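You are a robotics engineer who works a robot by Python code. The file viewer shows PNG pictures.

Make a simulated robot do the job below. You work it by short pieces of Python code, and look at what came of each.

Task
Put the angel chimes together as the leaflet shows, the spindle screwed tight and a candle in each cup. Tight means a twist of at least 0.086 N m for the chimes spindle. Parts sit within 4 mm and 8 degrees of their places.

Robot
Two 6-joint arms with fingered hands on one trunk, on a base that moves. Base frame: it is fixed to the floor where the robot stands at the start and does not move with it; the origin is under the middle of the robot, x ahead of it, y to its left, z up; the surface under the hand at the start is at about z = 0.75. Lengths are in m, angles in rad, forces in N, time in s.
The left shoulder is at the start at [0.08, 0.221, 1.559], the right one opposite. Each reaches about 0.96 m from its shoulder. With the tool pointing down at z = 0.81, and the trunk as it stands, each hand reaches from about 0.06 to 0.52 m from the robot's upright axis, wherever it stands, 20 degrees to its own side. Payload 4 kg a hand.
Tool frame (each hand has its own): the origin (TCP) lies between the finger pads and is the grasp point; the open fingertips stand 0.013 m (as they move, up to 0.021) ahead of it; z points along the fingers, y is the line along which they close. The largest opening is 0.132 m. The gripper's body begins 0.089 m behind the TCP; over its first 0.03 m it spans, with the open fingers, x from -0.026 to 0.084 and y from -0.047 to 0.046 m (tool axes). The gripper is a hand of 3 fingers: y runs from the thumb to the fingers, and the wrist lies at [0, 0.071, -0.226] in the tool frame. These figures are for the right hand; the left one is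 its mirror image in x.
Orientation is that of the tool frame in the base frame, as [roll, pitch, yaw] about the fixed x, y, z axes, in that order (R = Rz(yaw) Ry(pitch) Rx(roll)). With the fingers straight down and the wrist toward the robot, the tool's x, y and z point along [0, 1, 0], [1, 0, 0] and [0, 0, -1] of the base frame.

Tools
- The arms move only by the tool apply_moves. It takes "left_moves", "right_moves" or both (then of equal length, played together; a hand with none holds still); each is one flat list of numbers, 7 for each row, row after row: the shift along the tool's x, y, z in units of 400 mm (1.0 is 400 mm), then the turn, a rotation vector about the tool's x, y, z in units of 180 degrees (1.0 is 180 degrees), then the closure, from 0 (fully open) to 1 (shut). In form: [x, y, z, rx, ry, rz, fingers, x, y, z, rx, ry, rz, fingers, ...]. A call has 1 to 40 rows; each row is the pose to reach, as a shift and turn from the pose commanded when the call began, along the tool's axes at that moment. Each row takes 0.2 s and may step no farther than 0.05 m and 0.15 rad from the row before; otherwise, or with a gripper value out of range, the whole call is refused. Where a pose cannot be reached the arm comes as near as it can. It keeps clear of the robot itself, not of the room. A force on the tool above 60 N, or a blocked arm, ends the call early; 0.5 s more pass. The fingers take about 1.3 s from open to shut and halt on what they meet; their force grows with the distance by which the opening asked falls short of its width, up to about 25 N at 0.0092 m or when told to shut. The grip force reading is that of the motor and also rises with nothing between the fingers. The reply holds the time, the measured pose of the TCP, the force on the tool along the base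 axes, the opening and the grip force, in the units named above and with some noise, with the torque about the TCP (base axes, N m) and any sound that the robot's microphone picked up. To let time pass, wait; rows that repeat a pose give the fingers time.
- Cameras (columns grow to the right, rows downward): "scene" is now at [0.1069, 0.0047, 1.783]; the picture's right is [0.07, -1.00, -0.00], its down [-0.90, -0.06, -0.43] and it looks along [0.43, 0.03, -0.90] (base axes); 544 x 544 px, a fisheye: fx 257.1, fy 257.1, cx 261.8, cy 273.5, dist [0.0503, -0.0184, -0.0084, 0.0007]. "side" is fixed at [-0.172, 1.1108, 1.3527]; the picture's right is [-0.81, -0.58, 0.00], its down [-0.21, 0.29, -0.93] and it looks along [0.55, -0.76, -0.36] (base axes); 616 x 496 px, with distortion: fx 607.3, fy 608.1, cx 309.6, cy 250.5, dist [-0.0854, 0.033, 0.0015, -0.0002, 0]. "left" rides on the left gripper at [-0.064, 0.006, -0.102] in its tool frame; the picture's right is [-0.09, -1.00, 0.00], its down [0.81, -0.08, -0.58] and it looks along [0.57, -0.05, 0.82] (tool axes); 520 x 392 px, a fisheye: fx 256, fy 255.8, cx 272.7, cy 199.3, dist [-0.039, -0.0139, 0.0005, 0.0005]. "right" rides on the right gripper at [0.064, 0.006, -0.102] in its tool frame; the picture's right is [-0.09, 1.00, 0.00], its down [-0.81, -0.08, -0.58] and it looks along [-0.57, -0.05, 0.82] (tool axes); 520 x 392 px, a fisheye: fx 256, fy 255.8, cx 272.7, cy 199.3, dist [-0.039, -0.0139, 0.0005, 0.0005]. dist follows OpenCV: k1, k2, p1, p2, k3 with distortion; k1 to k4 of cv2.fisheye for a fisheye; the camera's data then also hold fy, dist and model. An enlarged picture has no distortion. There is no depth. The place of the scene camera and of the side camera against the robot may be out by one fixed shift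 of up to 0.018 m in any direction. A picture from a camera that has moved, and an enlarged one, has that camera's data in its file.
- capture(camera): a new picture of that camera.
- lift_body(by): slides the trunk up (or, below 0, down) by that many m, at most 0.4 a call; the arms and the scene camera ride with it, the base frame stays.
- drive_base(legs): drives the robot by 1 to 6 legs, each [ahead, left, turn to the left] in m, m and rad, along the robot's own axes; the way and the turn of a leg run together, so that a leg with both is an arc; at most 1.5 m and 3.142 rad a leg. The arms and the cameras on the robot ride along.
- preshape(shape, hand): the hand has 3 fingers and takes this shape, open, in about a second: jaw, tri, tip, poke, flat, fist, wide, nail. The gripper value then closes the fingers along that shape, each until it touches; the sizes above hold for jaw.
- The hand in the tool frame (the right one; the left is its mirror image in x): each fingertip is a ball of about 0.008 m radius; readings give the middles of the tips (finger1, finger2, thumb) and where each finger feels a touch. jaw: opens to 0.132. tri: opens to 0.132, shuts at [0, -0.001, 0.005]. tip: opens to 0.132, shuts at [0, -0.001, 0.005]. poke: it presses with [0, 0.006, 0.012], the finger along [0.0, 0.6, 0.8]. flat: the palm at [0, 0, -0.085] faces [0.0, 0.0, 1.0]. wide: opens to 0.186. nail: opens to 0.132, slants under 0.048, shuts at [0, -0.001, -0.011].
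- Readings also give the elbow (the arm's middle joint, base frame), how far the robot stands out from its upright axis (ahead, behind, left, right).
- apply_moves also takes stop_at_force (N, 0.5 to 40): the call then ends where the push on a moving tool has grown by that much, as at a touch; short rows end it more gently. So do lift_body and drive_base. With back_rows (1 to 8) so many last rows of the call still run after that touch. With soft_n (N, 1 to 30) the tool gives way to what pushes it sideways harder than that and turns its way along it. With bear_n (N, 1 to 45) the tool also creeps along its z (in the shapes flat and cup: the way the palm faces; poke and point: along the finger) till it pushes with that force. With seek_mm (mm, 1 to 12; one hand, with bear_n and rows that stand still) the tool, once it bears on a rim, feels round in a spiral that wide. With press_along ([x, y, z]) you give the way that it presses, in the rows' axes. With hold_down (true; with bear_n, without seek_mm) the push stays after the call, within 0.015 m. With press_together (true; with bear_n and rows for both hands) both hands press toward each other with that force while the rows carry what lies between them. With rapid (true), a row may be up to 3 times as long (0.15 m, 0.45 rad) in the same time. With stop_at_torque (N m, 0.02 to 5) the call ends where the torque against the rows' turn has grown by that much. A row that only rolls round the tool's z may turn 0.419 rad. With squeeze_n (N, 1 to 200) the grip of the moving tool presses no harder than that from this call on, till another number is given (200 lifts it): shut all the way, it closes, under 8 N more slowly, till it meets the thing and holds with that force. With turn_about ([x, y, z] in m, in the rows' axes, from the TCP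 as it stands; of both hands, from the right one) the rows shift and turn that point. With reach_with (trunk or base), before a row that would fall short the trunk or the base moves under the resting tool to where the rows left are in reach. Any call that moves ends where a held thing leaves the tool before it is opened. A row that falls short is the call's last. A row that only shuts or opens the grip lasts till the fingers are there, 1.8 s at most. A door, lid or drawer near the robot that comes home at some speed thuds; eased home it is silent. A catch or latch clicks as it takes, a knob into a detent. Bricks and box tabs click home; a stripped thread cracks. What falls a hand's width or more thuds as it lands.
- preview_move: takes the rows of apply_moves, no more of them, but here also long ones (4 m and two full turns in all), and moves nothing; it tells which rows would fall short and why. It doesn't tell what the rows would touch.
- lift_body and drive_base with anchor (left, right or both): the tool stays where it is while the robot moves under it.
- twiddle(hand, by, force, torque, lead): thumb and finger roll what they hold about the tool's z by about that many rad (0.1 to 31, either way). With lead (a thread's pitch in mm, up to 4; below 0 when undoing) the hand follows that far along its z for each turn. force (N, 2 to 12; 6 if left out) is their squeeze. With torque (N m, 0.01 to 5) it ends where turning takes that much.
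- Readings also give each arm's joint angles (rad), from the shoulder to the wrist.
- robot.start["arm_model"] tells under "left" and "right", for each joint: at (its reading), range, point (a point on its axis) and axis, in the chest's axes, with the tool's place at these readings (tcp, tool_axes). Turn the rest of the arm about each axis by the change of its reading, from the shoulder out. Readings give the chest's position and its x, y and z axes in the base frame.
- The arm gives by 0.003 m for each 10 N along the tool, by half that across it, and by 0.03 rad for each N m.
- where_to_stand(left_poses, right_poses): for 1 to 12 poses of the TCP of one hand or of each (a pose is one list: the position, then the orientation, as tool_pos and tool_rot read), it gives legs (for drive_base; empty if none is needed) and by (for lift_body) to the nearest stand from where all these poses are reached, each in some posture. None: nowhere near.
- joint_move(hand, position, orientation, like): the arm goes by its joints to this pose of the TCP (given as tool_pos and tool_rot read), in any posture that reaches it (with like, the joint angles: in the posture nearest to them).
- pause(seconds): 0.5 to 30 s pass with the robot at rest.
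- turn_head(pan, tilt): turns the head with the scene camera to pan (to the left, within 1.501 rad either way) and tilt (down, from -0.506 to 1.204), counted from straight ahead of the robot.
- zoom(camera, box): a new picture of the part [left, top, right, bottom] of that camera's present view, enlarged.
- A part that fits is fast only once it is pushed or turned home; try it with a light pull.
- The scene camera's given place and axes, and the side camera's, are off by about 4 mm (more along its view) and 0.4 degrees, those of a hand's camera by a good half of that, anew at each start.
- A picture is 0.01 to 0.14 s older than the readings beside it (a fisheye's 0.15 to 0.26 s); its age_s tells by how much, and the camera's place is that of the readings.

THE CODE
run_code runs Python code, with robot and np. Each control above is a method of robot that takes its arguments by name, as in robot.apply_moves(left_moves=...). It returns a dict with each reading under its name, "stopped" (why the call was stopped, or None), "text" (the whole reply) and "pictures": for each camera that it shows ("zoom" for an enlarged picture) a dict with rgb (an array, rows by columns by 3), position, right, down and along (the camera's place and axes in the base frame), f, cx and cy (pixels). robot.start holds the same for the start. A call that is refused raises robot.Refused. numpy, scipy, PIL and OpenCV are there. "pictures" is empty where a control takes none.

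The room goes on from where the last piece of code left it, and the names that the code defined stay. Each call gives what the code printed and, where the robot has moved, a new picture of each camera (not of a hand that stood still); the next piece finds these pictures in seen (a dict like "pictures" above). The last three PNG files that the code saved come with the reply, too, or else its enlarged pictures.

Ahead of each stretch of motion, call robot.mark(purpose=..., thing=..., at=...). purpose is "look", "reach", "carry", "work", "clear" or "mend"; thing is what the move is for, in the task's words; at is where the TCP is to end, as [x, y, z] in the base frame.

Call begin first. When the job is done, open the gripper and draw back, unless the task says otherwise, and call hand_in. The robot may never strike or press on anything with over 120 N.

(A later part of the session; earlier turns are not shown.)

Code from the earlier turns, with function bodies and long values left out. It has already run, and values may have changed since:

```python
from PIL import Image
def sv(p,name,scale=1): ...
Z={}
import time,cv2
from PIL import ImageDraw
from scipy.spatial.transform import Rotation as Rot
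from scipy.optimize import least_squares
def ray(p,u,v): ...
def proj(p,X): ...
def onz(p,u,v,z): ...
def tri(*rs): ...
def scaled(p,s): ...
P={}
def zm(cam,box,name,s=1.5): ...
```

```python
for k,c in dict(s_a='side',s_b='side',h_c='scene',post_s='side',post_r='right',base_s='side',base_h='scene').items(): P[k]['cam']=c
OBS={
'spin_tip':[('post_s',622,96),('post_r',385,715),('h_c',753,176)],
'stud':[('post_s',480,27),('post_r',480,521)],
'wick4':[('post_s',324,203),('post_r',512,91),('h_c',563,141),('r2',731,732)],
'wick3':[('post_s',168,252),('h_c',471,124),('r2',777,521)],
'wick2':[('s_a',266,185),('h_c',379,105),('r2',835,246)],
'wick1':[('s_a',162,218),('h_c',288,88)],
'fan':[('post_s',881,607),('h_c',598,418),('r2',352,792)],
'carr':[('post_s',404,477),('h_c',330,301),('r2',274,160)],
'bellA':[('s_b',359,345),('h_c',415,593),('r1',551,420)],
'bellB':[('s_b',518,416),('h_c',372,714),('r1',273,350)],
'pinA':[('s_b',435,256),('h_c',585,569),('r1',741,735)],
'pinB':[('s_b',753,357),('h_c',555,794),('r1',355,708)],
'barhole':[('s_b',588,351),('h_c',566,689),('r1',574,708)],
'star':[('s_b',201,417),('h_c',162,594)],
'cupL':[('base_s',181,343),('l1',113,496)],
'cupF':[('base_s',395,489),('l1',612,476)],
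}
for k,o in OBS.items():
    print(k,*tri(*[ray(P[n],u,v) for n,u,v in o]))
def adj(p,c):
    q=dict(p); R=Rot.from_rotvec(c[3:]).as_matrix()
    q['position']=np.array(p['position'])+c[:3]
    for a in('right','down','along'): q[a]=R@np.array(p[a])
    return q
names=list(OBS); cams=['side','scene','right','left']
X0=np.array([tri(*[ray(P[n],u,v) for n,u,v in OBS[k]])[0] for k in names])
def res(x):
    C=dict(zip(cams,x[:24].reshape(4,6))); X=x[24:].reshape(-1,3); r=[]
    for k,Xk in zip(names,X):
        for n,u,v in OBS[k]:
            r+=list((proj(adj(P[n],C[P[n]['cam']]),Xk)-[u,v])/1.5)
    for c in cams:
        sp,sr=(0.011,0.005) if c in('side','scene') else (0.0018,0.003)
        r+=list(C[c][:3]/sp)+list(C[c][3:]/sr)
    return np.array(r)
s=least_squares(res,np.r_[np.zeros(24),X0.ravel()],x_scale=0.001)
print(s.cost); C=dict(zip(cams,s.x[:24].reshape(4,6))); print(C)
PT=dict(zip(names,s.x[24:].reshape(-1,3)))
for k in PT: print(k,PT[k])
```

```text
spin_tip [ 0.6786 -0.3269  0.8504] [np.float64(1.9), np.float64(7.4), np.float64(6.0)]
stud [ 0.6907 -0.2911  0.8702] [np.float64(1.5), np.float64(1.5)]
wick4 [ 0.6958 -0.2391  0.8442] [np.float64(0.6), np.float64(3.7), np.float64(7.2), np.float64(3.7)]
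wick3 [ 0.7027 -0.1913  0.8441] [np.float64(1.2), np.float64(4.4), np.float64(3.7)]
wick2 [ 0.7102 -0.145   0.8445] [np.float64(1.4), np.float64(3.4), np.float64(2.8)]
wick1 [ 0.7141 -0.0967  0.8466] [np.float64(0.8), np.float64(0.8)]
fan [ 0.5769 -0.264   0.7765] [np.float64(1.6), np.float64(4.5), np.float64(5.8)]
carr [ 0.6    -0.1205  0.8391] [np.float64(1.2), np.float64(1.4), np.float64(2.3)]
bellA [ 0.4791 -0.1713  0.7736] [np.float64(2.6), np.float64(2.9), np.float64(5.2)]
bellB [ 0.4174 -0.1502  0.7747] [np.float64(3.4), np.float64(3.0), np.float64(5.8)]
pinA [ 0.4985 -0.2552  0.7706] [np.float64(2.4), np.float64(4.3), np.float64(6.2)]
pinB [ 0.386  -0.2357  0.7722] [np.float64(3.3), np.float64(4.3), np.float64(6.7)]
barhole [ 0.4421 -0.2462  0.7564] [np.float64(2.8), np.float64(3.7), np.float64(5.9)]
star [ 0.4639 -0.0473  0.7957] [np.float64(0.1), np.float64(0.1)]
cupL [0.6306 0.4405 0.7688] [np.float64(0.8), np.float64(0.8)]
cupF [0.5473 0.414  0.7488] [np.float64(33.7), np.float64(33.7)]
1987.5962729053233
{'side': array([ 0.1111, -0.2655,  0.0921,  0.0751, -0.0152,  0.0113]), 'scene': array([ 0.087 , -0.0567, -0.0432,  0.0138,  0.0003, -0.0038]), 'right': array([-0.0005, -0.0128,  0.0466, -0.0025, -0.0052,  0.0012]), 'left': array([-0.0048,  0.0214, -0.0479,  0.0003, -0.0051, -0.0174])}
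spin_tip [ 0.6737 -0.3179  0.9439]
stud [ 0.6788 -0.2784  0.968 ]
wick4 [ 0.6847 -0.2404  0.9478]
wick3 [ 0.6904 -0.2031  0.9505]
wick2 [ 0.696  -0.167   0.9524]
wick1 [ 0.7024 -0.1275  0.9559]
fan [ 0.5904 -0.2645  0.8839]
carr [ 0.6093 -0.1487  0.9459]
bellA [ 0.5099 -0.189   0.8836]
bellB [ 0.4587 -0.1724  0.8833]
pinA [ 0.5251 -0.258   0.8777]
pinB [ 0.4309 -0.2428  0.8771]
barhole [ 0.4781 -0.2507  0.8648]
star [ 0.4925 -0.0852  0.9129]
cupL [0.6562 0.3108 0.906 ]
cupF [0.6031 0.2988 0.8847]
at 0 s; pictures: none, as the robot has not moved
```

```python
print(tri(ray(P['base_s'],720,350),ray(P['l1'],612,476)))
OBS['cupF']=[('base_s',720,350),('l1',612,476)]
def fit():
    global C,PT,names
    names=list(OBS)
    X0=np.array([tri(*[ray(P[n],u,v) for n,u,v in OBS[k]])[0] for k in names])
    s=least_squares(res,np.r_[np.zeros(24),X0.ravel()],x_scale=0.001)
    print(s.cost); C=dict(zip(cams,s.x[:24].reshape(4,6))); print(C)
    PT=dict(zip(names,s.x[24:].reshape(-1,3)))
    for k in PT: print(k,PT[k])
fit()
zm('side',[190,170,250,225],'s_lt',1.5)
zm('side',[320,135,400,195],'s_rt',1.5)
zm('scene',[310,200,365,265],'h_rt',1.5)
```

```text
(array([0.5346, 0.3767, 0.7692]), [np.float64(1.4), np.float64(1.4)])
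8.466866243218051
{'side': array([-0.001 , -0.0113,  0.0115,  0.0014, -0.0011,  0.0028]), 'scene': array([-0.0025, -0.0042,  0.0177,  0.0002, -0.0013, -0.0021]), 'right': array([ 0.0005,  0.0005,  0.0001, -0.0006, -0.0007, -0.0017]), 'left': array([-0.0004, -0.0001, -0.0009, -0.0008,  0.0003,  0.0002])}
spin_tip [ 0.6788 -0.3285  0.8611]
stud [ 0.6867 -0.2838  0.8854]
wick4 [ 0.694  -0.2387  0.8581]
wick3 [ 0.7014 -0.1933  0.8583]
wick2 [ 0.709  -0.1482  0.8585]
wick1 [ 0.7164 -0.103   0.8583]
fan [ 0.5782 -0.266   0.7881]
carr [ 0.6017 -0.1247  0.8515]
bellA [ 0.4817 -0.1747  0.7841]
bellB [ 0.4204 -0.1541  0.7842]
pinA [ 0.5006 -0.2579  0.781 ]
pinB [ 0.3886 -0.2391  0.781 ]
barhole [ 0.4445 -0.249   0.7663]
star [ 0.4648 -0.0524  0.808 ]
cupL [0.6323 0.4312 0.7793]
cupF [0.5382 0.3681 0.7798]
at 0 s; pictures: s_lt.png, s_rt.png, h_rt.png
```

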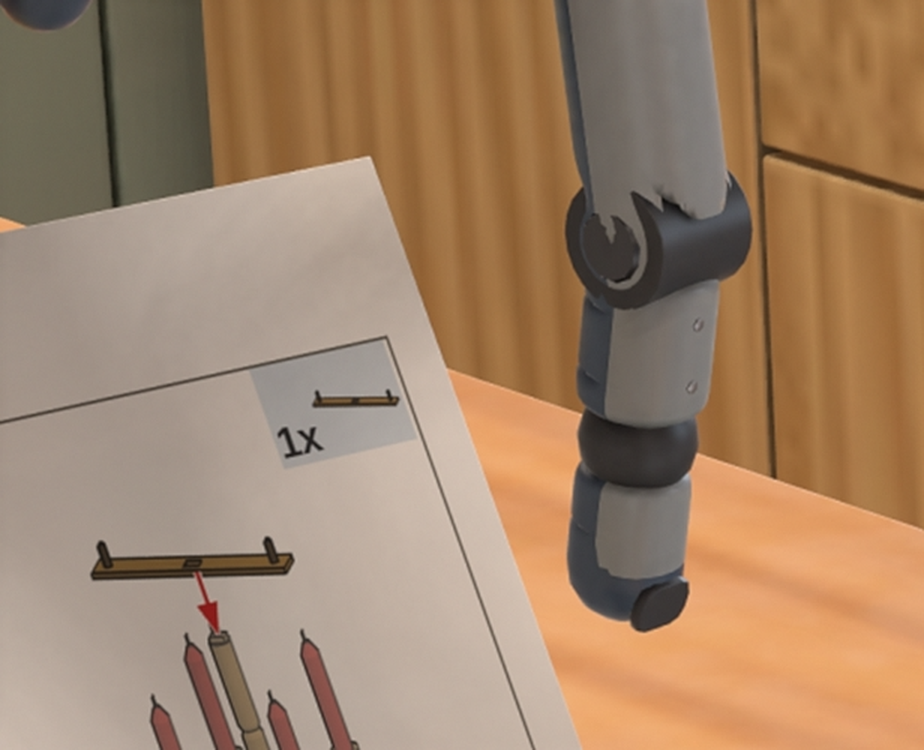

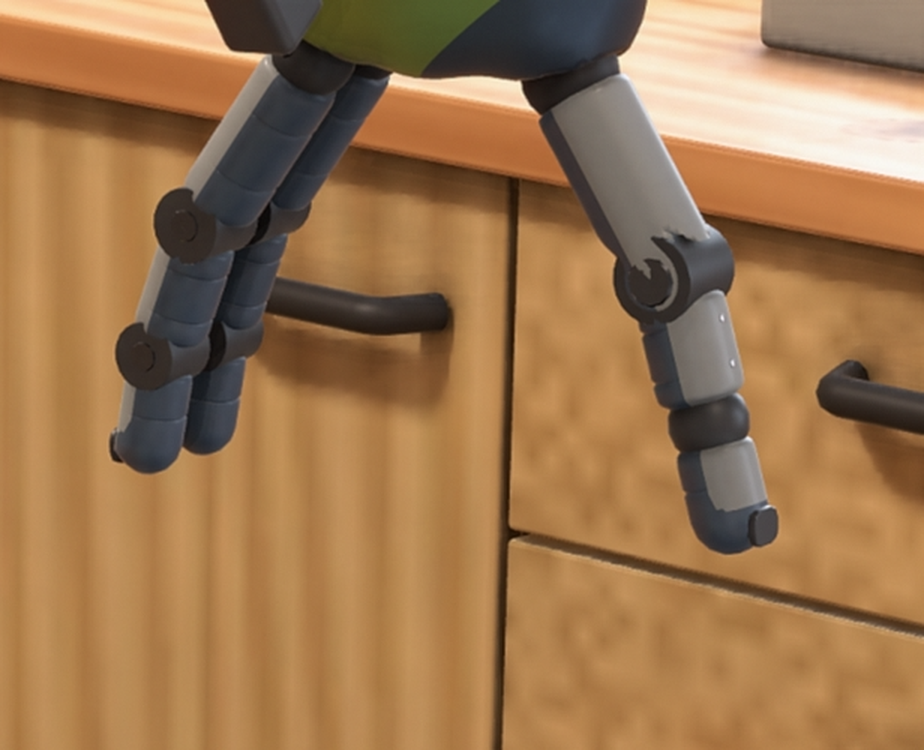

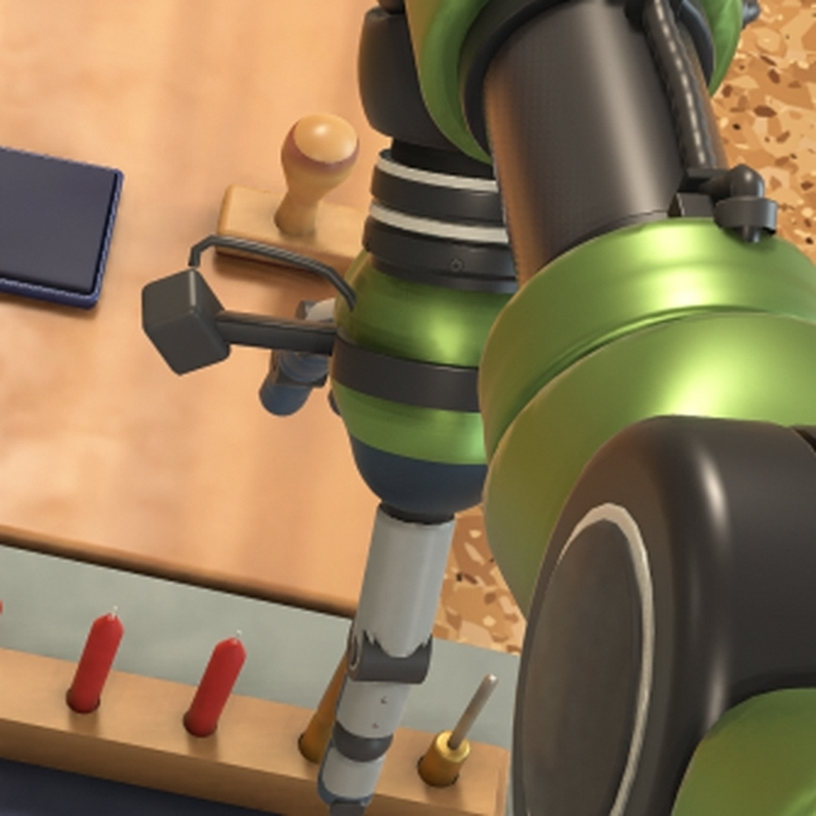

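```python
ST=robot.start
def pose(r,h): return np.array(r[h+'_tool_pos'],float),Rot.from_euler('xyz',r[h+'_tool_rot']).as_matrix()
def tips(r,h):
    p,R=pose(r,h); return p+np.array(r[h+'_fingertips'])@R.T
def A(n): 
    p=P[n]; return adj(p,C[p['cam']])
def overlay(n,name,pts=(),balls=(),lines=(),p=None):
    p=p or A(n); im=Image.fromarray(p['rgb'].copy()); d=ImageDraw.Draw(im)
    for X in pts:
        u,v=proj(p,X); d.line([u-5,v,u+5,v],fill=(0,255,0)); d.line([u,v-5,u,v+5],fill=(0,255,0))
    for X,r in balls:
        u,v=proj(p,X); rr=r*p['f']/((X-p['position'])@p['along']); d.ellipse([u-rr,v-rr,u+rr,v+rr],outline=(0,255,0))
    for L in lines:
        d.line([tuple(x) for x in proj(p,np.array(L))],fill=(0,255,0))
    im.save(name+'.png')
overlay('s_lt','o1',balls=[(t,0.008) for t in tips(ST,'left')])
overlay('s_rt','o2',balls=[(t,0.008) for t in tips(ST,'right')])
overlay('h_rt','o3',balls=[(t,0.008) for t in tips(ST,'right')])
```

```text
at 0 s; pictures: o1.png, o2.png, o3.png
```

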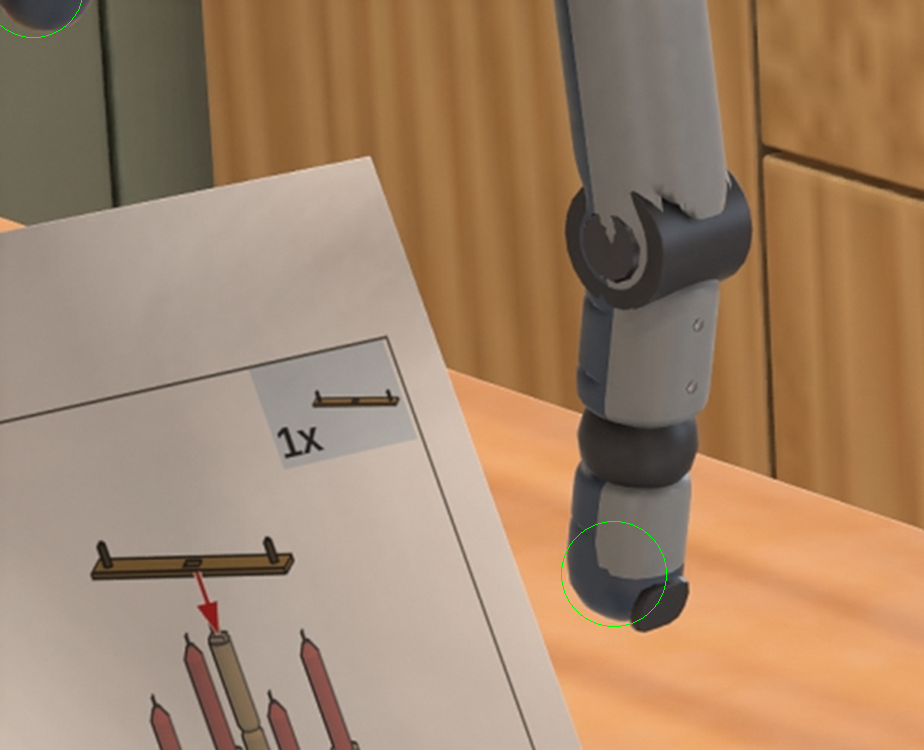

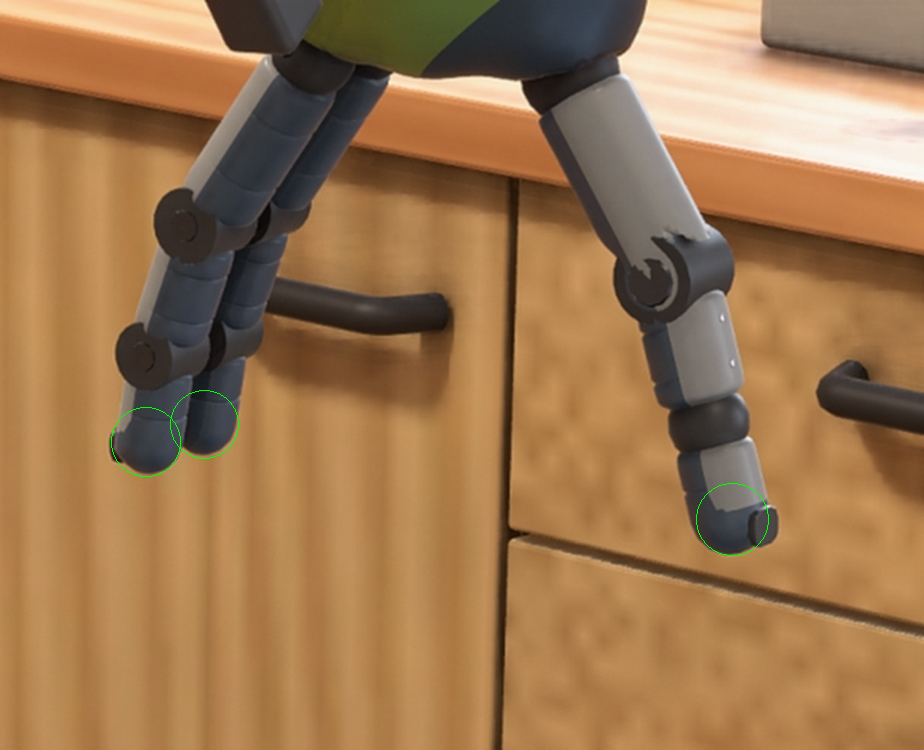

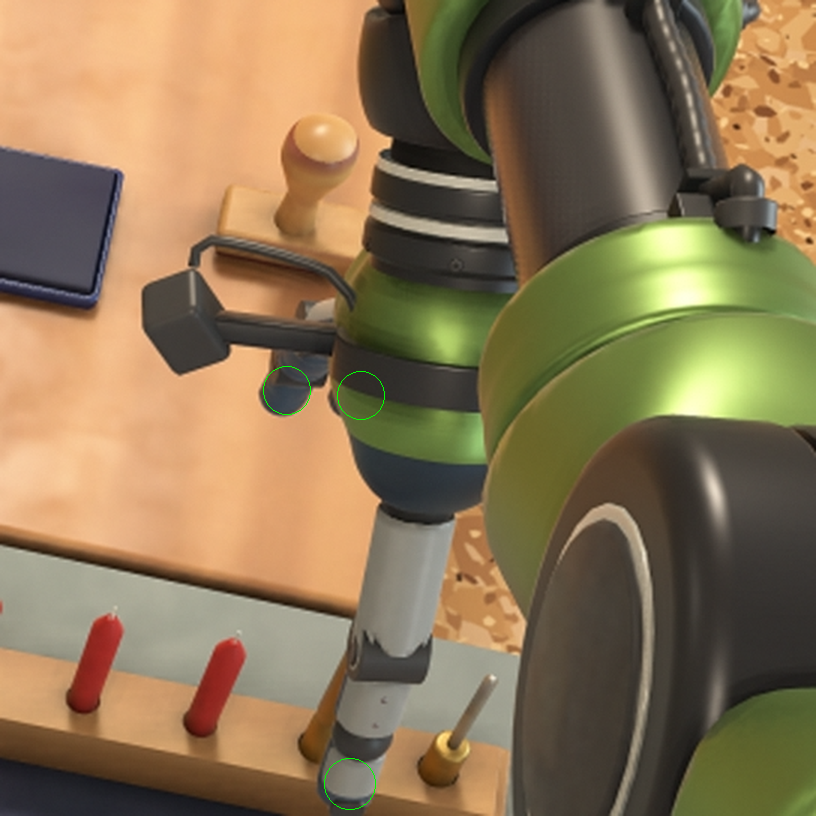

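```python
b=A('base_s')
cups=np.array([onz(b,u,v,0.7796) for u,v in[(181,343),(499,216),(720,350),(395,489)]]); BC=cups.mean(0)
print(cups,BC,np.linalg.norm(cups-BC,axis=1),np.degrees(np.arctan2(*(cups-BC)[:,1::-1].T)))
def zat(p,u,v,xy):
    o,d=ray(p,u,v); t=(np.array(xy)[:2]-o[:2])@d[:2]/(d[:2]@d[:2]); X=o+t*d; return X[2],np.linalg.norm(X[:2]-np.array(xy)[:2])
zs=zat(b,450,340,BC); print('socket top',zs)
for q in ([(378,345),(472,306),(521,337),(428,376)],[(414,343),(463,321),(486,335),(436,357)]):
    c=np.array([onz(b,u,v,zs[0]) for u,v in q]); e=np.roll(c,-1,0)-c
    print(c.mean(0),np.linalg.norm(e,axis=1),np.degrees(np.arctan2(e[:,1],e[:,0])))
print('cup bottom',zat(b,400,568,cups[3]))
print('disc',[np.linalg.norm((onz(b,u,v,0.752)-BC)[:2]) for u,v in[(87,492),(818,420),(390,643)]])
s_=A('post_s')
def dia(p,w,X): return w*((X-p['position'])@p['along'])/p['f']
print('post: d',dia(s_,68,PT['stud']),'stud d',dia(s_,24,PT['stud']),[zat(s_,u,v,PT['stud'])[0] for u,v in[(480,27),(478,81),(477,95),(471,362),(469,462)]])
print('spindle: d',dia(s_,66,PT['spin_tip']),'rod',dia(s_,24,PT['spin_tip']),[zat(s_,u,v,PT['spin_tip'])[0] for u,v in[(622,94),(616,322),(613,411)]])
print('candle: d',dia(s_,59,PT['wick4']),[zat(s_,u,v,PT['wick4'])[0] for u,v in[(324,203),(324,237),(323,270),(321,515)]])
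a_=A('s_a'); b_=A('s_b')
print('carrier: hub d',dia(a_,49,PT['carr']),'pin',dia(a_,16,PT['carr']),[zat(a_,u,v,PT['carr'])[0] for u,v in[(511,292),(509,378),(508,428),(507,457)]])
print('fan hub d',dia(b_,51,PT['fan']),[zat(b_,u,v,PT['fan'])[0] for u,v in[(225,174),(224,215),(224,248)]])
print('bell d',dia(b_,132,PT['bellB']),'knob',dia(b_,35,PT['bellB']),[zat(b_,u,v,PT['bellB'])[0] for u,v in[(518,416),(518,427),(516,484)]])
print('star d',dia(b_,55,PT['star']),[zat(b_,u,v,PT['star'])[0] for u,v in[(201,417),(198,497),(196,535),(195,568)]])
r_=A('post_r')
kz=zat(s_,478,81,PT['stud'])[0]
c=np.array([onz(r_,u,v,kz) for u,v in[(444,445),(494,449),(484,519),(434,515)]]); e=np.roll(c,-1,0)-c
print('key',c.mean(0),np.linalg.norm(e,axis=1),np.degrees(np.arctan2(e[:,1],e[:,0])))
r1=A('r1')
for q in ([(346,664),(783,693),(790,750),(369,724)],[(554,695),(589,697),(594,721),(559,719)]):
    c=np.array([onz(r1,u,v,0.7663) for u,v in q]); e=np.roll(c,-1,0)-c
    print('bar',c.mean(0),np.linalg.norm(e,axis=1),np.degrees(np.arctan2(e[:,1],e[:,0])))
# leaflet
zm('side',[15,175,265,380],'leaf_s',1.5)
L=A('leaf_s');H=A('base_h')
print('leaf TR',tri(ray(A('s_lt'),371,157),ray(H,737,134)))
print('leaf TL',tri(ray(L,13*1.5,118*1.5),ray(H,93,-3)))
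print('leaf BR',tri(ray(L,595*1.5,318*1.5),ray(H,704,555)))
print('leaf BL',tri(ray(L,161*1.5,479*1.5),ray(H,149,422)))
```

```text
[[0.6318 0.4315 0.7796]
 [0.6169 0.3534 0.7796]
 [0.5385 0.3679 0.7796]
 [0.5538 0.446  0.7796]] [0.5852 0.3997 0.7796] [0.0564 0.056  0.0565 0.056 ] [  34.3199  -55.6627 -145.7501  124.1549]
socket top (np.float64(0.7811047883064763), np.float64(0.0001475478473944208))
[0.5849 0.3998 0.7811] [0.0234 0.0179 0.023  0.0178] [-100.4578  169.4005   79.3283   -9.3458]
[0.5855 0.3993 0.7811] [0.0126 0.0082 0.0127 0.008 ] [-97.9491 170.4848  81.1054 -10.1516]
cup bottom (np.float64(0.7614074658938728), np.float64(0.00023551799745998616))
disc [np.float64(0.07628395676008116), np.float64(0.07576012648531819), np.float64(0.06850814242804898)]
post: d 0.013872084230177946 stud d 0.004896029728298099 [np.float64(0.885486513112079), np.float64(0.8740096803439504), np.float64(0.8710231092151253), np.float64(0.8133875064988566), np.float64(0.7914390577244051)]
spindle: d 0.0137685016548519 rod 0.0050067278744916 [np.float64(0.8616019157236443), np.float64(0.811525779206002), np.float64(0.7916912170888971)]
candle: d 0.011891510353009548 [np.float64(0.8581573047814833), np.float64(0.850970705106804), np.float64(0.8439712053401609), np.float64(0.7913584800457398)]
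carrier: hub d 0.014839958865694928 pin 0.004845700854104466 [np.float64(0.8514389129494501), np.float64(0.8236358785694061), np.float64(0.8073057716496961), np.float64(0.7977745348230614)]
fan hub d 0.01588610955058652 [np.float64(0.7882732524753072), np.float64(0.7746187866869323), np.float64(0.7635816712524565)]
bell d 0.03688973915541862 knob 0.009781370230603423 [np.float64(0.7841706059285735), np.float64(0.7808449823567428), np.float64(0.7634850075150291)]
star d 0.014736538089570508 [np.float64(0.8080211940371059), np.float64(0.7846128072036421), np.float64(0.7733886363454706), np.float64(0.7636004408729129)]
key [ 0.6869 -0.2839  0.874 ] [0.0066 0.0101 0.0068 0.0101] [-10.3397 -94.9648 169.5377  84.1016]
bar [ 0.4446 -0.2488  0.7663] [0.1318 0.0179 0.1313 0.0182] [  -9.192  -101.3062  170.9562   80.1111]
bar [ 0.4447 -0.2487  0.7663] [0.0107 0.0074 0.0108 0.0074] [  -8.6929 -102.6156  171.2626   76.2763]
leaf TR (array([0.7946, 0.1398, 1.0178]), [np.float64(0.8), np.float64(0.8)])
leaf TL (array([0.8895, 0.5584, 1.0105]), [np.float64(3.3), np.float64(3.3)])
leaf BR (array([0.6502, 0.1694, 0.756 ]), [np.float64(0.7), np.float64(0.7)])
leaf BL (array([0.7304, 0.5795, 0.7603]), [np.float64(0.5), np.float64(0.5)])
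at 0 s; pictures: leaf_s.png
```

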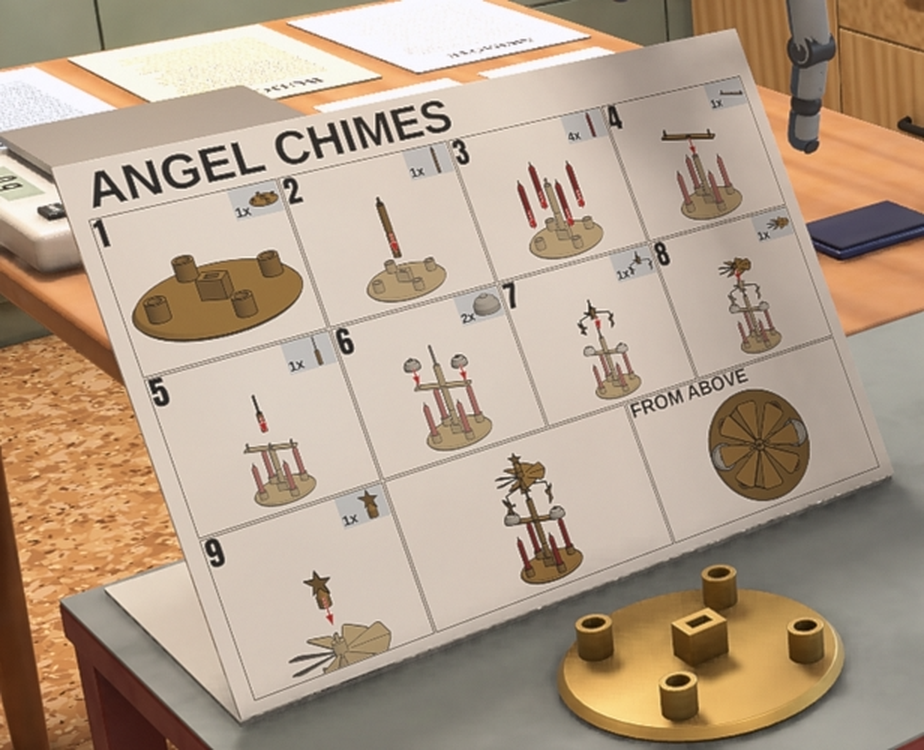

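```python
zm('scene',[150,220,380,420],'tab',1.7)
zm('side',[0,230,616,496],'tab_s',1.5)
AM=robot.start['arm_model']
def fk(h,q,chest=np.zeros(3),Rc=np.eye(3),full=False):
    m=AM[h]; R=np.eye(3); t=np.zeros(3); pts=[]
    for i in range(7):
        p=np.array(m['point'][i]); pts.append(R@p+t)
        if i==2: continue
        Ri=Rot.from_rotvec(np.array(m['axis'][i])/np.linalg.norm(m['axis'][i])*(q[i]-m['at'][i])).as_matrix()
        t=t+R@(p-Ri@p); R=R@Ri
    P_=chest+Rc@(R@np.array(m['tcp'])+t); RR=Rc@R@np.array(m['tool_axes']).T
    return (P_,RR,chest+np.array(pts)@Rc.T) if full else (P_,RR)
for h in('left','right'):
    print(fk(h,ST[h+'_joint angles'],np.array(ST['chest position']),np.array(ST['chest axes']).T),pose(ST,h))
```

```text
(array([0.7247, 0.2203, 1.0314]), array([[ 0.0001,  0.876 ,  0.4822],
       [ 1.    , -0.0001,  0.0001],
       [ 0.0001,  0.4822, -0.876 ]])) (array([0.7294, 0.2211, 1.0278]), array([[-0.0002,  0.8783,  0.4782],
       [ 1.    ,  0.0002,  0.0001],
       [ 0.    ,  0.4782, -0.8783]]))
(array([ 0.6345, -0.241 ,  0.9896]), array([[ 0.0002,  1.    ,  0.0027],
       [ 1.    , -0.0002, -0.0011],
       [-0.0011,  0.0027, -1.    ]])) (array([ 0.6382, -0.2398,  0.9863]), array([[-0.0002,  1.    , -0.0016],
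       [ 1.    ,  0.0002,  0.001 ],
       [ 0.001 , -0.0016, -1.    ]]))
at 0 s; pictures: tab.png, tab_s.png
```

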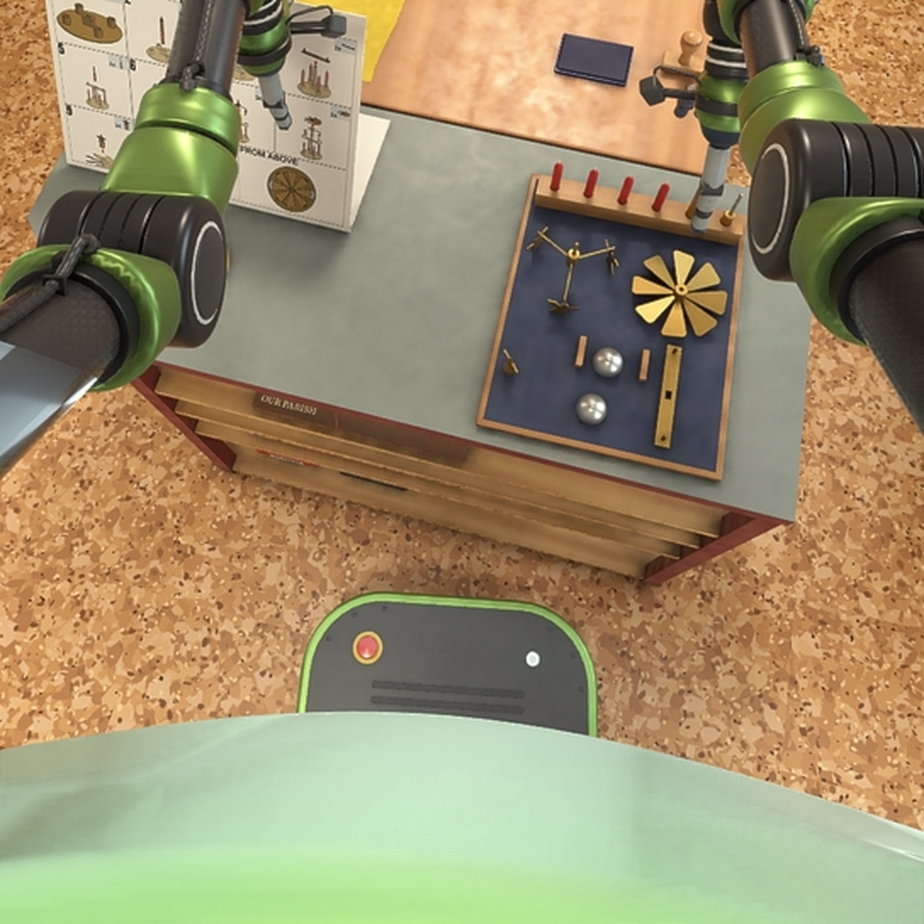

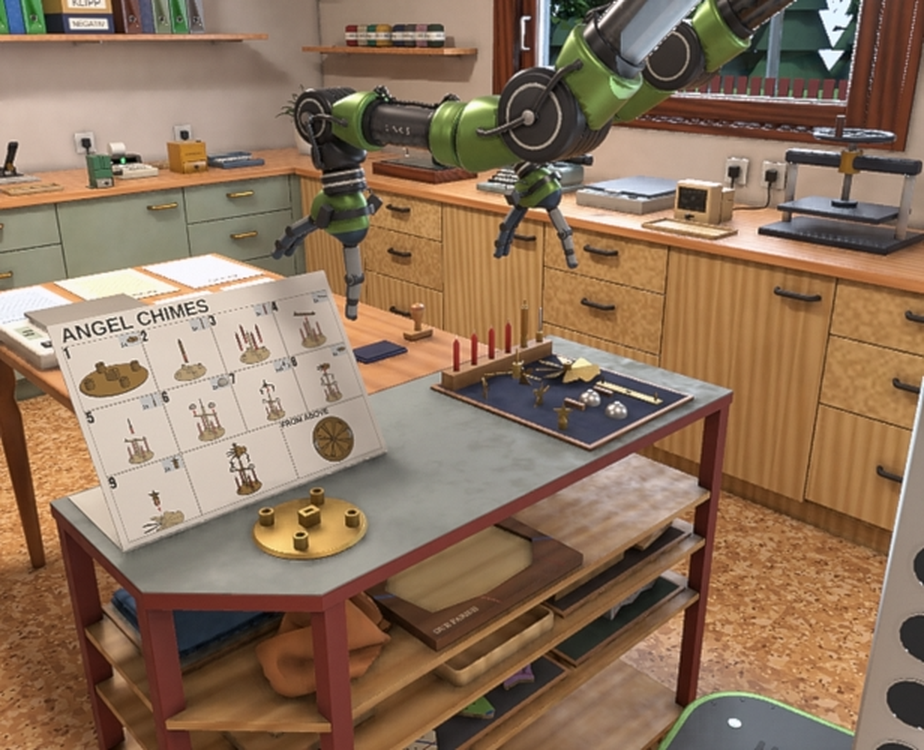

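```python
T=A('tab');S=A('tab_s')
print('edge',onz(T,160,362,.755),onz(T,795,521,.755),onz(S,732,393,.755),onz(S,325,597,.755),onz(S,135,595,.755))
print('robot btn',tri(ray(T,533,659),ray(S,735,722)))
zb=tri(ray(T,533,659),ray(S,735,722))[0][2]
print([onz(T,u,v,zb) for u,v in[(370,593),(530,602),(300,690),(597,700),(320,615),(580,635)]])
def Rdown(psi):
    a=np.radians(psi); y=np.array([np.cos(a),np.sin(a),0]); z=np.array([0,0,-1.]); return np.stack([np.cross(y,z),y,z],1)
def Rz(a): return Rot.from_euler('z',a).as_matrix()
IDX=[0,1,3,4,5,6]
def ik(h,Pt,Rt,chest,Rc,q0):
    rg=np.array(AM[h]['range'])[IDX]; lo=rg[:,0]-0.02; hi=rg[:,1]+0.02
    def f(x):
        q=np.zeros(7); q[IDX]=x; p,R=fk(h,q,chest,Rc); return np.r_[p-Pt,0.2*Rot.from_matrix(R@Rt.T).as_rotvec()]
    s=least_squares(f,np.clip(np.array(q0)[IDX],lo+1e-3,hi-1e-3),bounds=(lo,hi),max_nfev=40); q=np.zeros(7); q[IDX]=s.x
    return q,np.linalg.norm(s.fun),np.min(np.minimum(s.x-rg[:,0],rg[:,1]-s.x))
TG={'spin':(0.679,-0.3285,0.805),'spinup':(0.679,-0.3285,0.92),'c1':(0.716,-0.103,0.83),'bar':(0.4446,-0.249,0.77),'bellB':(0.42,-0.154,0.77),'star':(0.465,-0.052,0.77),'cup':(0.632,0.4315,0.82),'top':(0.585,0.40,1.04)}
t0=time.time()
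for (x,y,th,dz) in [(0.06,0.2,0,-0.22),(0.05,0.2,0.2,-0.25)]:
    Rc=Rz(th); ch=np.array([x,y,1.5593+dz])+Rc@[0.006,0,0]
    print('stand',x,y,th,dz)
    for k,Pt in TG.items():
        row=[]
        for sgn in(1,-1):
            q=np.array(ST['right_joint angles'])
            for psi in np.arange(0,181,30)*sgn:
                q,e,m=ik('right',np.array(Pt),Rdown(psi),ch,Rc,q); row.append(f'{psi}:{m:.2f}' if e<0.002 else f'{psi}:X')
        print(k,' '.join(row))
print(time.time()-t0)
```

```text
edge [0.4488 0.3885 0.755 ] [ 0.3044 -0.3926  0.755 ] [ 0.3023 -0.3804  0.755 ] [0.463  0.4977 0.755 ] [0.6449 0.6239 0.755 ]
robot btn (array([ 0.1529, -0.1331,  0.2684]), [np.float64(0.3), np.float64(0.3)])
[array([0.2342, 0.1381, 0.2684]), array([ 0.2378, -0.1263,  0.2684]), array([0.0835, 0.2334, 0.2684]), array([ 0.1004, -0.2351,  0.2684]), array([0.1951, 0.2162, 0.2684]), array([ 0.1931, -0.2084,  0.2684])]
stand 0.06 0.2 0 -0.22
spin 0:X 30:X 60:X 90:X 120:X 150:X 180:X 0:X -30:X -60:X -90:X -120:X -150:X -180:X
spinup 0:X 30:X 60:X 90:X 120:X 150:X 180:X 0:X -30:-0.00 -60:X -90:X -120:X -150:X -180:X
c1 0:X 30:X 60:0.09 90:0.34 120:0.61 150:0.31 180:X 0:X -30:X -60:-0.02 -90:0.19 -120:0.46 -150:0.62 -180:0.03
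bar 0:X 30:X 60:X 90:X 120:X 150:X 180:X 0:X -30:X -60:X -90:X -120:X -150:X -180:X
bellB 0:X 30:X 60:X 90:X 120:X 150:X 180:X 0:X -30:X -60:X -90:X -120:X -150:X -180:X
star 0:X 30:X 60:X 90:X 120:X 150:X 180:X 0:X -30:X -60:X -90:X -120:X -150:X -180:X
cup 0:X 30:X 60:X 90:X 120:X 150:X 180:X 0:X -30:X -60:0.04 -90:X -120:X -150:X -180:X
top 0:X 30:X 60:X 90:X 120:X 150:X 180:X 0:X -30:X -60:X -90:X -120:X -150:X -180:X
stand 0.05 0.2 0.2 -0.25
spin 0:0.07 30:X 60:X 90:X 120:X 150:X 180:X 0:0.07 -30:X -60:0.09 -90:X -120:X -150:X -180:X
spinup 0:X 30:X 60:X 90:X 120:X 150:X 180:X 0:X -30:X -60:X -90:X -120:X -150:X -180:X
c1 0:X 30:X 60:X 90:X 120:X 150:X 180:X 0:X -30:X -60:X -90:X -120:X -150:X -180:X
bar 0:X 30:X 60:X 90:X 120:X 150:X 180:X 0:X -30:X -60:X -90:X -120:X -150:X -180:X
bellB 0:X 30:X 60:X 90:X 120:X 150:X 180:X 0:X -30:X -60:X -90:X -120:X -150:X -180:X
star 0:X 30:X 60:X 90:X 120:X 150:X 180:X 0:X -30:X -60:X -90:X -120:X -150:X -180:X
cup 0:X 30:X 60:X 90:X 120:X 150:X 180:X 0:X -30:X -60:X -90:X -120:X -150:X -180:X
top 0:X 30:X 60:X 90:X 120:X 150:X 180:X 0:X -30:X -60:X -90:X -120:X -150:X -180:X
7.316573619842529
at 0 s; pictures: none, as the robot has not moved
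```

```python
def rodr(a,t):
    K=np.array([[0,-a[2],a[1]],[a[2],0,-a[0]],[-a[1],a[0],0]]); return np.eye(3)+np.sin(t)*K+(1-np.cos(t))*K@K
MD={h:dict(p=np.array(AM[h]['point']),a=np.array([np.array(a)/max(np.linalg.norm(a),1e-9) for a in AM[h]['axis']]),at=np.array(AM[h]['at']),tcp=np.array(AM[h]['tcp']),R=Rot.from_matrix(np.array(AM[h]['tool_axes']).T).as_matrix(),rg=np.array(AM[h]['range'])) for h in AM}
def fkj(h,q):
    m=MD[h]; R=np.eye(3); t=np.zeros(3); ps=[];ax=[]
    for i in IDX:
        p=m['p'][i]; ps.append(R@p+t); ax.append(R@m['a'][i]); Ri=rodr(m['a'][i],q[i]-m['at'][i]); t=t+R@(p-Ri@p); R=R@Ri
    Pp=R@m['tcp']+t; ps=np.array(ps);ax=np.array(ax)
    return Pp,R@m['R'],np.r_[np.cross(ax,Pp-ps).T,0.2*ax.T],ps
def ik(h,Pt,Rt,chest,Rc,q0,it=60):
    Pl=Rc.T@(np.array(Pt)-chest); Rl=Rc.T@Rt; q=np.array(q0,float); rg=MD[h]['rg']
    for _ in range(it):
        p,R,J,ps=fkj(h,q); e=np.r_[Pl-p,0.2*Rot.from_matrix(Rl@R.T).as_rotvec()]
        if np.linalg.norm(e)<1e-4: break
        dq=J.T@np.linalg.solve(J@J.T+1e-4*np.eye(6),e); dq*=min(1,0.3/np.abs(dq).max()); q[IDX]+=dq; q[3]=max(q[3],0.04)
    return q,np.linalg.norm(e),np.min(np.minimum(q-rg[:,0],rg[:,1]-q)[IDX])
def scan(x,y,th,dz,h='right',TG=TG):
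    Rc=Rz(th); ch=np.array([x,y,1.5593+dz])+Rc@[0.006,0,0]
    print('stand',x,y,th,dz)
    for k,Pt in TG.items():
        row=[]
        for sgn in(1,-1):
            q=np.array([0,0.6,0,1.0,0,-1.8,0])
            for psi in np.arange(0,181,30)*sgn:
                q,e,m=ik(h,np.array(Pt),Rdown(psi),ch,Rc,q); row.append(f'{psi}:{m:.2f}' if e<0.002 else f'{psi}:X')
        print(k.ljust(7),' '.join(row))
scan(0.06,0.2,0,-0.22); scan(0.08,0.22,0,-0.3); scan(0.08,0.22,-0.18,-0.3)
```

```text
stand 0.06 0.2 0 -0.22
spin    0:X 30:X 60:X 90:-4.72 120:-4.63 150:-4.59 180:-4.63 0:X -30:X -60:X -90:X -120:X -150:-4.72 -180:-4.63
spinup  0:-0.19 30:-0.07 60:0.16 90:0.41 120:0.41 150:-0.14 180:-0.68 0:-0.19 -30:-0.19 -60:-0.19 -90:-0.06 -120:0.16 -150:0.42 -180:0.40
c1      0:-0.13 30:-0.08 60:0.09 90:0.34 120:0.61 150:0.31 180:-0.31 0:-0.13 -30:-0.12 -60:-0.02 -90:0.19 -120:0.46 -150:0.62 -180:0.03
bar     0:-0.30 30:-0.06 60:0.24 90:0.57 120:0.39 150:-0.31 180:-0.94 0:-0.30 -30:-0.42 -60:-0.37 -90:-0.18 -120:0.09 -150:0.42 -180:0.65
bellB   0:-0.40 30:-0.20 60:0.09 90:0.43 120:0.48 150:-0.02 180:-0.76 0:-0.40 -30:-0.46 -60:-0.35 -90:-0.12 -120:0.18 -150:0.53 -180:0.47
star    0:-0.45 30:-0.34 60:-0.10 90:0.20 120:0.54 150:0.45 180:-0.28 0:-0.45 -30:-0.40 -60:-0.20 -90:0.08 -120:0.42 -150:0.52 -180:-0.00
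cup     0:X 30:X 60:X 90:X 120:X 150:0.46 180:0.81 0:X -30:X -60:0.31 -90:0.78 -120:0.27 -150:-0.44 -180:-1.09
top     0:-0.42 30:-0.57 60:-0.56 90:-0.40 120:-0.16 150:0.09 180:0.29 0:-0.42 -30:-0.19 -60:0.06 -90:0.27 -120:0.10 -150:-0.34 -180:-0.77
stand 0.08 0.22 0 -0.3
spin    0:-0.11 30:0.01 60:0.23 90:0.49 120:0.39 150:-0.19 180:-0.75 0:-0.11 -30:-0.05 -60:-0.11 -90:-0.02 -120:0.19 -150:0.45 -180:0.47
spinup  0:-0.41 30:-0.22 60:0.03 90:0.27 120:0.29 150:-0.18 180:-0.65 0:-0.41 -30:-0.49 -60:-0.44 -90:-0.25 -120:-0.01 -150:0.24 -180:0.37
c1      0:-0.46 30:-0.33 60:-0.10 90:0.17 120:0.43 150:0.21 180:-0.33 0:-0.46 -30:-0.43 -60:-0.27 -90:-0.02 -120:0.25 -150:0.49 -180:0.05
bar     0:-0.46 30:-0.19 60:0.11 90:0.42 120:0.23 150:-0.36 180:-0.90 0:-0.46 -30:-0.63 -60:-0.61 -90:-0.40 -120:-0.12 -150:0.19 -180:0.46
bellB   0:-0.58 30:-0.34 60:-0.04 90:0.29 120:0.25 150:-0.15 180:-0.76 0:-0.58 -30:-0.70 -60:-0.59 -90:-0.35 -120:-0.05 -150:0.28 -180:0.25
star    0:-0.68 30:-0.52 60:-0.25 90:0.06 120:0.31 150:0.25 180:-0.35 0:-0.68 -30:-0.64 -60:-0.43 -90:-0.14 -120:0.18 -150:0.29 -180:0.07
cup     0:X 30:X 60:X 90:0.12 120:X 150:-11.14 180:-11.03 0:X -30:X -60:-11.16 -90:-11.04 -120:-10.98 -150:-10.98 -180:-11.03
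top     0:-0.59 30:-0.80 60:-0.79 90:-0.56 120:-0.30 150:-0.07 180:0.09 0:-0.59 -30:-0.33 -60:-0.09 -90:0.08 -120:0.06 -150:-0.30 -180:-0.66
stand 0.08 0.22 -0.18 -0.3
spin    0:X 30:0.05 60:X 90:-4.81 120:-4.72 150:-4.69 180:-4.72 0:X -30:X -60:X -90:0.01 -120:X -150:-4.81 -180:-4.72
spinup  0:-0.26 30:-0.15 60:0.07 90:0.31 120:0.36 150:-0.13 180:-0.62 0:-0.26 -30:-0.21 -60:X -90:X -120:X -150:X -180:-23.67
c1      0:-0.30 30:-0.22 60:-0.03 90:0.22 120:0.47 150:0.25 180:-0.30 0:-0.30 -30:-0.28 -60:-0.15 -90:0.07 -120:0.33 -150:0.55 -180:0.02
bar     0:-0.48 30:-0.22 60:0.07 90:0.38 120:0.32 150:-0.26 180:-0.81 0:-0.48 -30:-0.62 -60:-0.56 -90:-0.34 -120:-0.05 -150:0.25 -180:0.51
bellB   0:-0.60 30:-0.37 60:-0.08 90:0.24 120:0.33 150:-0.04 180:-0.65 0:-0.60 -30:-0.68 -60:-0.54 -90:-0.29 -120:0.02 -150:0.34 -180:0.31
star    0:-0.67 30:-0.52 60:-0.26 90:0.05 120:0.36 150:0.32 180:-0.28 0:-0.67 -30:-0.61 -60:-0.38 -90:-0.09 -120:0.22 -150:0.37 -180:-0.00
cup     0:X 30:X 60:X 90:X 120:X 150:X 180:X 0:X -30:X -60:X -90:-4.90 -120:-4.82 -150:-4.81 -180:-4.87
top     0:-0.51 30:-0.66 60:-0.64 90:-0.46 120:-0.22 150:0.01 180:0.18 0:-0.51 -30:-0.27 -60:-0.04 -90:0.15 -120:0.10 -150:-0.29 -180:-0.68
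at 0 s; pictures: none, as the robot has not moved
```

```python
def setup(h):
    m=MD[h]; q=np.zeros(7); p,R,J,ps=fkj(h,q); ax=J[3:].T/0.2
    return dict(ps=ps,ax=ax,p=p,R=R,w=R.T@(ps[4]-p))
K0={h:setup(h) for h in AM}
for h in K0: print(K0[h])
def aik(h,Pt,Rt,chest,Rc,flip=False):
    k=K0[h]; Pl=Rc.T@(np.array(Pt)-chest); Rl=Rc.T@Rt; W=Pl+Rl@k['w']; S_=k['ps'][1]; d=W-S_
    q=np.zeros(7); az=np.arctan2(d[1],d[0]); q[0]=az*np.sign(k['ax'][0][2])
    u=(k['ps'][2]-S_)[[0,2]]; v=(k['ps'][4]-k['ps'][2])[[0,2]]; a,b=np.linalg.norm(u),np.linalg.norm(v); r=np.hypot(d[0],d[1]); D=np.hypot(r,d[2])
    if D>a+b-1e-4: return None,-(D-a-b)*10-0.1
    el=np.arccos((D*D-a*a-b*b)/(2*a*b)); au=np.arctan2(u[1],u[0]); av=np.arctan2(v[1],v[0])
    q[3]=el-(av-au); q[1]=np.arctan2(d[2],r)-np.arctan2(b*np.sin(el),a+b*np.cos(el))-au
    R3=rodr(k['ax'][0],q[0])@rodr(k['ax'][1],q[1])@rodr(k['ax'][2],q[3]); M=R3.T@Rl@k['R'].T
    a5,a6,a7=k['ax'][3:]; B=np.stack([np.cross(a6,a5),a6,a5],1); B=Rot.from_matrix(B).as_matrix()
    e=Rot.from_matrix(B.T@M@B).as_euler('ZYZ')
    if not flip: e=np.array([e[0]+np.pi,-e[1],e[2]+np.pi])
    e=(e+np.pi)%(2*np.pi)-np.pi
    q[4],q[5],q[6]=e[0],e[1],e[2]*np.sign(a7@a5); rg=MD[h]['rg']
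    mg=np.minimum(q-rg[:,0],rg[:,1]-q); mg[3]=min(mg[3],(el-0.25))
    return q,mg[IDX].min()
for h in AM: print(aik(h,*pose(ST,h),np.array(ST['chest position']),np.eye(3)),ST[h+'_joint angles'])
```

```text
{'ps': array([[ 0.0737,  0.2209,  0.104 ],
       [ 0.0741,  0.2209,  0.0004],
       [ 0.1135,  0.2209, -0.3744],
       [ 0.0759,  0.2209, -0.484 ],
       [ 0.0768,  0.2209, -0.7166],
       [ 0.0771,  0.2209, -0.7867]]), 'ax': array([[-0.0038,  0.0001,  1.    ],
       [ 0.    , -1.    ,  0.0001],
       [ 0.    , -1.    ,  0.0001],
       [-0.0038,  0.0001,  1.    ],
       [-0.0001, -1.    ,  0.0001],
       [-0.0039,  0.0001,  1.    ]]), 'p': array([ 0.1685,  0.2208, -0.9346]), 'R': array([[ 0.0002,  0.7635,  0.6458],
       [ 1.    , -0.    , -0.0002],
       [-0.0001,  0.6458, -0.7635]]), 'w': array([ 0.    ,  0.0708, -0.2256])}
{'ps': array([[ 0.0737, -0.2207,  0.104 ],
       [ 0.0741, -0.2207,  0.0004],
       [ 0.1135, -0.2208, -0.3744],
       [ 0.076 , -0.2208, -0.484 ],
       [ 0.0768, -0.2208, -0.7166],
       [ 0.0771, -0.2208, -0.7866]]), 'ax': array([[ 0.0038, -0.0001, -1.    ],
       [-0.    , -1.    ,  0.    ],
       [-0.    , -1.    ,  0.    ],
       [ 0.0038, -0.0001, -1.    ],
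       [-0.    , -1.    ,  0.0001],
       [ 0.0037, -0.0002, -1.    ]]), 'p': array([ 0.1684, -0.2208, -0.9345]), 'R': array([[-0.    ,  0.7637,  0.6456],
       [ 1.    ,  0.0001, -0.    ],
       [-0.0001,  0.6456, -0.7637]]), 'w': array([ 0.    ,  0.0708, -0.2256])}
(array([ 0.0013,  0.6586,  0.    ,  0.9384, -0.0002, -1.8004, -0.0011]), np.float64(0.20670467474875664)) [0.0, 0.639, 0.0, 0.99, 0.0, -1.824, 0.0]
(array([ 0.0297,  0.8939,  0.    ,  0.3523, -0.02  , -1.9494, -0.0309]), np.float64(-0.1093422081652678)) [0.031, 0.827, 0.0, 0.504, -0.023, -2.026, -0.033]
at 0 s; pictures: none, as the robot has not moved
```

```python
def chestof(x,y,th,dz):
    Rc=Rz(th); return np.array([x,y,1.5593+dz])+Rc@[0.006,0,0],Rc
def feas(Pt,ch,Rc,thr=0.08,h='right'):
    ok=[psi for psi in range(-210,231,10) if aik(h,Pt,Rdown(psi),ch,Rc)[1]>thr]
    out=[];
    for p in ok:
        if out and p-out[-1][1]==10: out[-1][1]=p
        else: out.append([p,p])
    return out
TG={'spin':(0.679,-0.3285,0.805),'spinup':(0.679,-0.3285,0.90),'c1':(0.716,-0.103,0.83),'fan':(0.578,-0.266,0.785),'bar':(0.4446,-0.249,0.77),'bellB':(0.42,-0.154,0.77),'star':(0.465,-0.052,0.77),'cup':(0.632,0.4315,0.82),'barpl':(0.585,0.40,0.87),'spinpl':(0.585,0.40,0.91),'top':(0.585,0.40,1.03)}
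for st in [(0.11,0.2,-0.18,-0.2),(0.10,0.2,0,-0.15),(0.10,0.2,0,-0.2),(0.10,0.25,0,-0.22),(0.09,0.2,0.2,-0.15)]:
    ch,Rc=chestof(*st); print(st)
    for k,Pt in TG.items(): print('  ',k,feas(Pt,ch,Rc))
```

```text
(0.11, 0.2, -0.18, -0.2)
   spin [[-200, -110], [50, 140], [160, 230]]
   spinup [[-190, -110], [50, 130], [170, 230]]
   c1 [[-210, -200], [-170, -80], [60, 160], [190, 230]]
   fan [[-190, -100], [50, 140], [170, 230]]
   bar [[-200, -120], [50, 130], [160, 230]]
   bellB [[-190, -110], [60, 140], [170, 230]]
   star [[-210, -200], [-170, -90], [80, 160], [190, 230]]
   cup [[-190, -150], [-120, -80], [170, 210]]
   barpl [[-210, -150], [-120, -20], [110, 210]]
   spinpl [[-210, -150], [-120, -30], [120, 210]]
   top [[-210, -150], [-120, -60], [150, 210]]
(0.1, 0.2, 0, -0.15)
   spin [[-200, -120], [50, 130], [160, 230]]
   spinup [[-200, -100], [40, 130], [160, 230]]
   c1 [[-210, -200], [-170, -70], [50, 160], [190, 230]]
   fan [[-200, -90], [30, 130], [160, 230]]
   bar [[-210, -110], [30, 130], [150, 230]]
   bellB [[-200, -100], [50, 140], [160, 230]]
   star [[-210, -200], [-170, -80], [70, 160], [190, 230]]
   cup [[-190, -150], [-120, -80], [170, 210]]
   barpl [[-210, -150], [-120, -10], [100, 210]]
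   spinpl [[-210, -150], [-120, -30], [120, 210]]
   top [[-210, -150], [-120, -60], [150, 210]]
(0.1, 0.2, 0, -0.2)
   spin [[-200, -90], [30, 130], [160, 230]]
   spinup [[-200, -120], [50, 130], [160, 230]]
   c1 [[-210, -200], [-170, -90], [70, 160], [190, 230]]
   fan [[-200, -110], [50, 130], [160, 230]]
   bar [[-210, -120], [40, 130], [150, 230]]
   bellB [[-200, -120], [60, 140], [160, 230]]
   star [[-210, -200], [-170, -90], [80, 160], [190, 230]]
   cup [[-210, -150], [-120, -50], [140, 210]]
   barpl [[-210, -150], [-120, -30], [120, 210]]
   spinpl [[-210, -150], [-120, -40], [130, 210]]
   top [[-200, -150], [-110, -70], [160, 210]]
(0.1, 0.25, 0, -0.22)
   spin [[-200, -110], [40, 130], [160, 230]]
   spinup [[-200, -120], [50, 130], [160, 230]]
   c1 [[-210, -210], [-180, -90], [70, 150], [180, 230]]
   fan [[-200, -120], [40, 130], [160, 230]]
   bar [[-210, -130], [40, 120], [150, 230]]
   bellB [[-200, -130], [50, 130], [160, 230]]
   star [[-210, -210], [-180, -110], [70, 150], [180, 230]]
   cup [[-210, -150], [-120, -20], [100, 210]]
   barpl [[-210, -150], [-120, -50], [130, 210]]
   spinpl [[-210, -150], [-120, -60], [140, 210]]
   top [[-190, -160], [-120, -80], [170, 200]]
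(0.09, 0.2, 0.2, -0.15)
   spin [[-200, -110], [40, 130], [160, 230]]
   spinup [[-200, -110], [40, 130], [160, 230]]
   c1 [[-210, -210], [-180, -80], [60, 150], [180, 230]]
   fan [[-200, -100], [30, 130], [160, 230]]
   bar [[-210, -120], [20, 120], [150, 230]]
   bellB [[-200, -110], [40, 130], [160, 230]]
   star [[-210, -200], [-180, -90], [60, 160], [180, 230]]
   cup [[-210, -150], [-120, -50], [140, 210]]
   barpl [[-210, -150], [-120, -30], [120, 210]]
   spinpl [[-210, -150], [-120, -40], [130, 210]]
   top [[-200, -150], [-110, -60], [160, 210]]
at 0 s; pictures: none, as the robot has not moved
```

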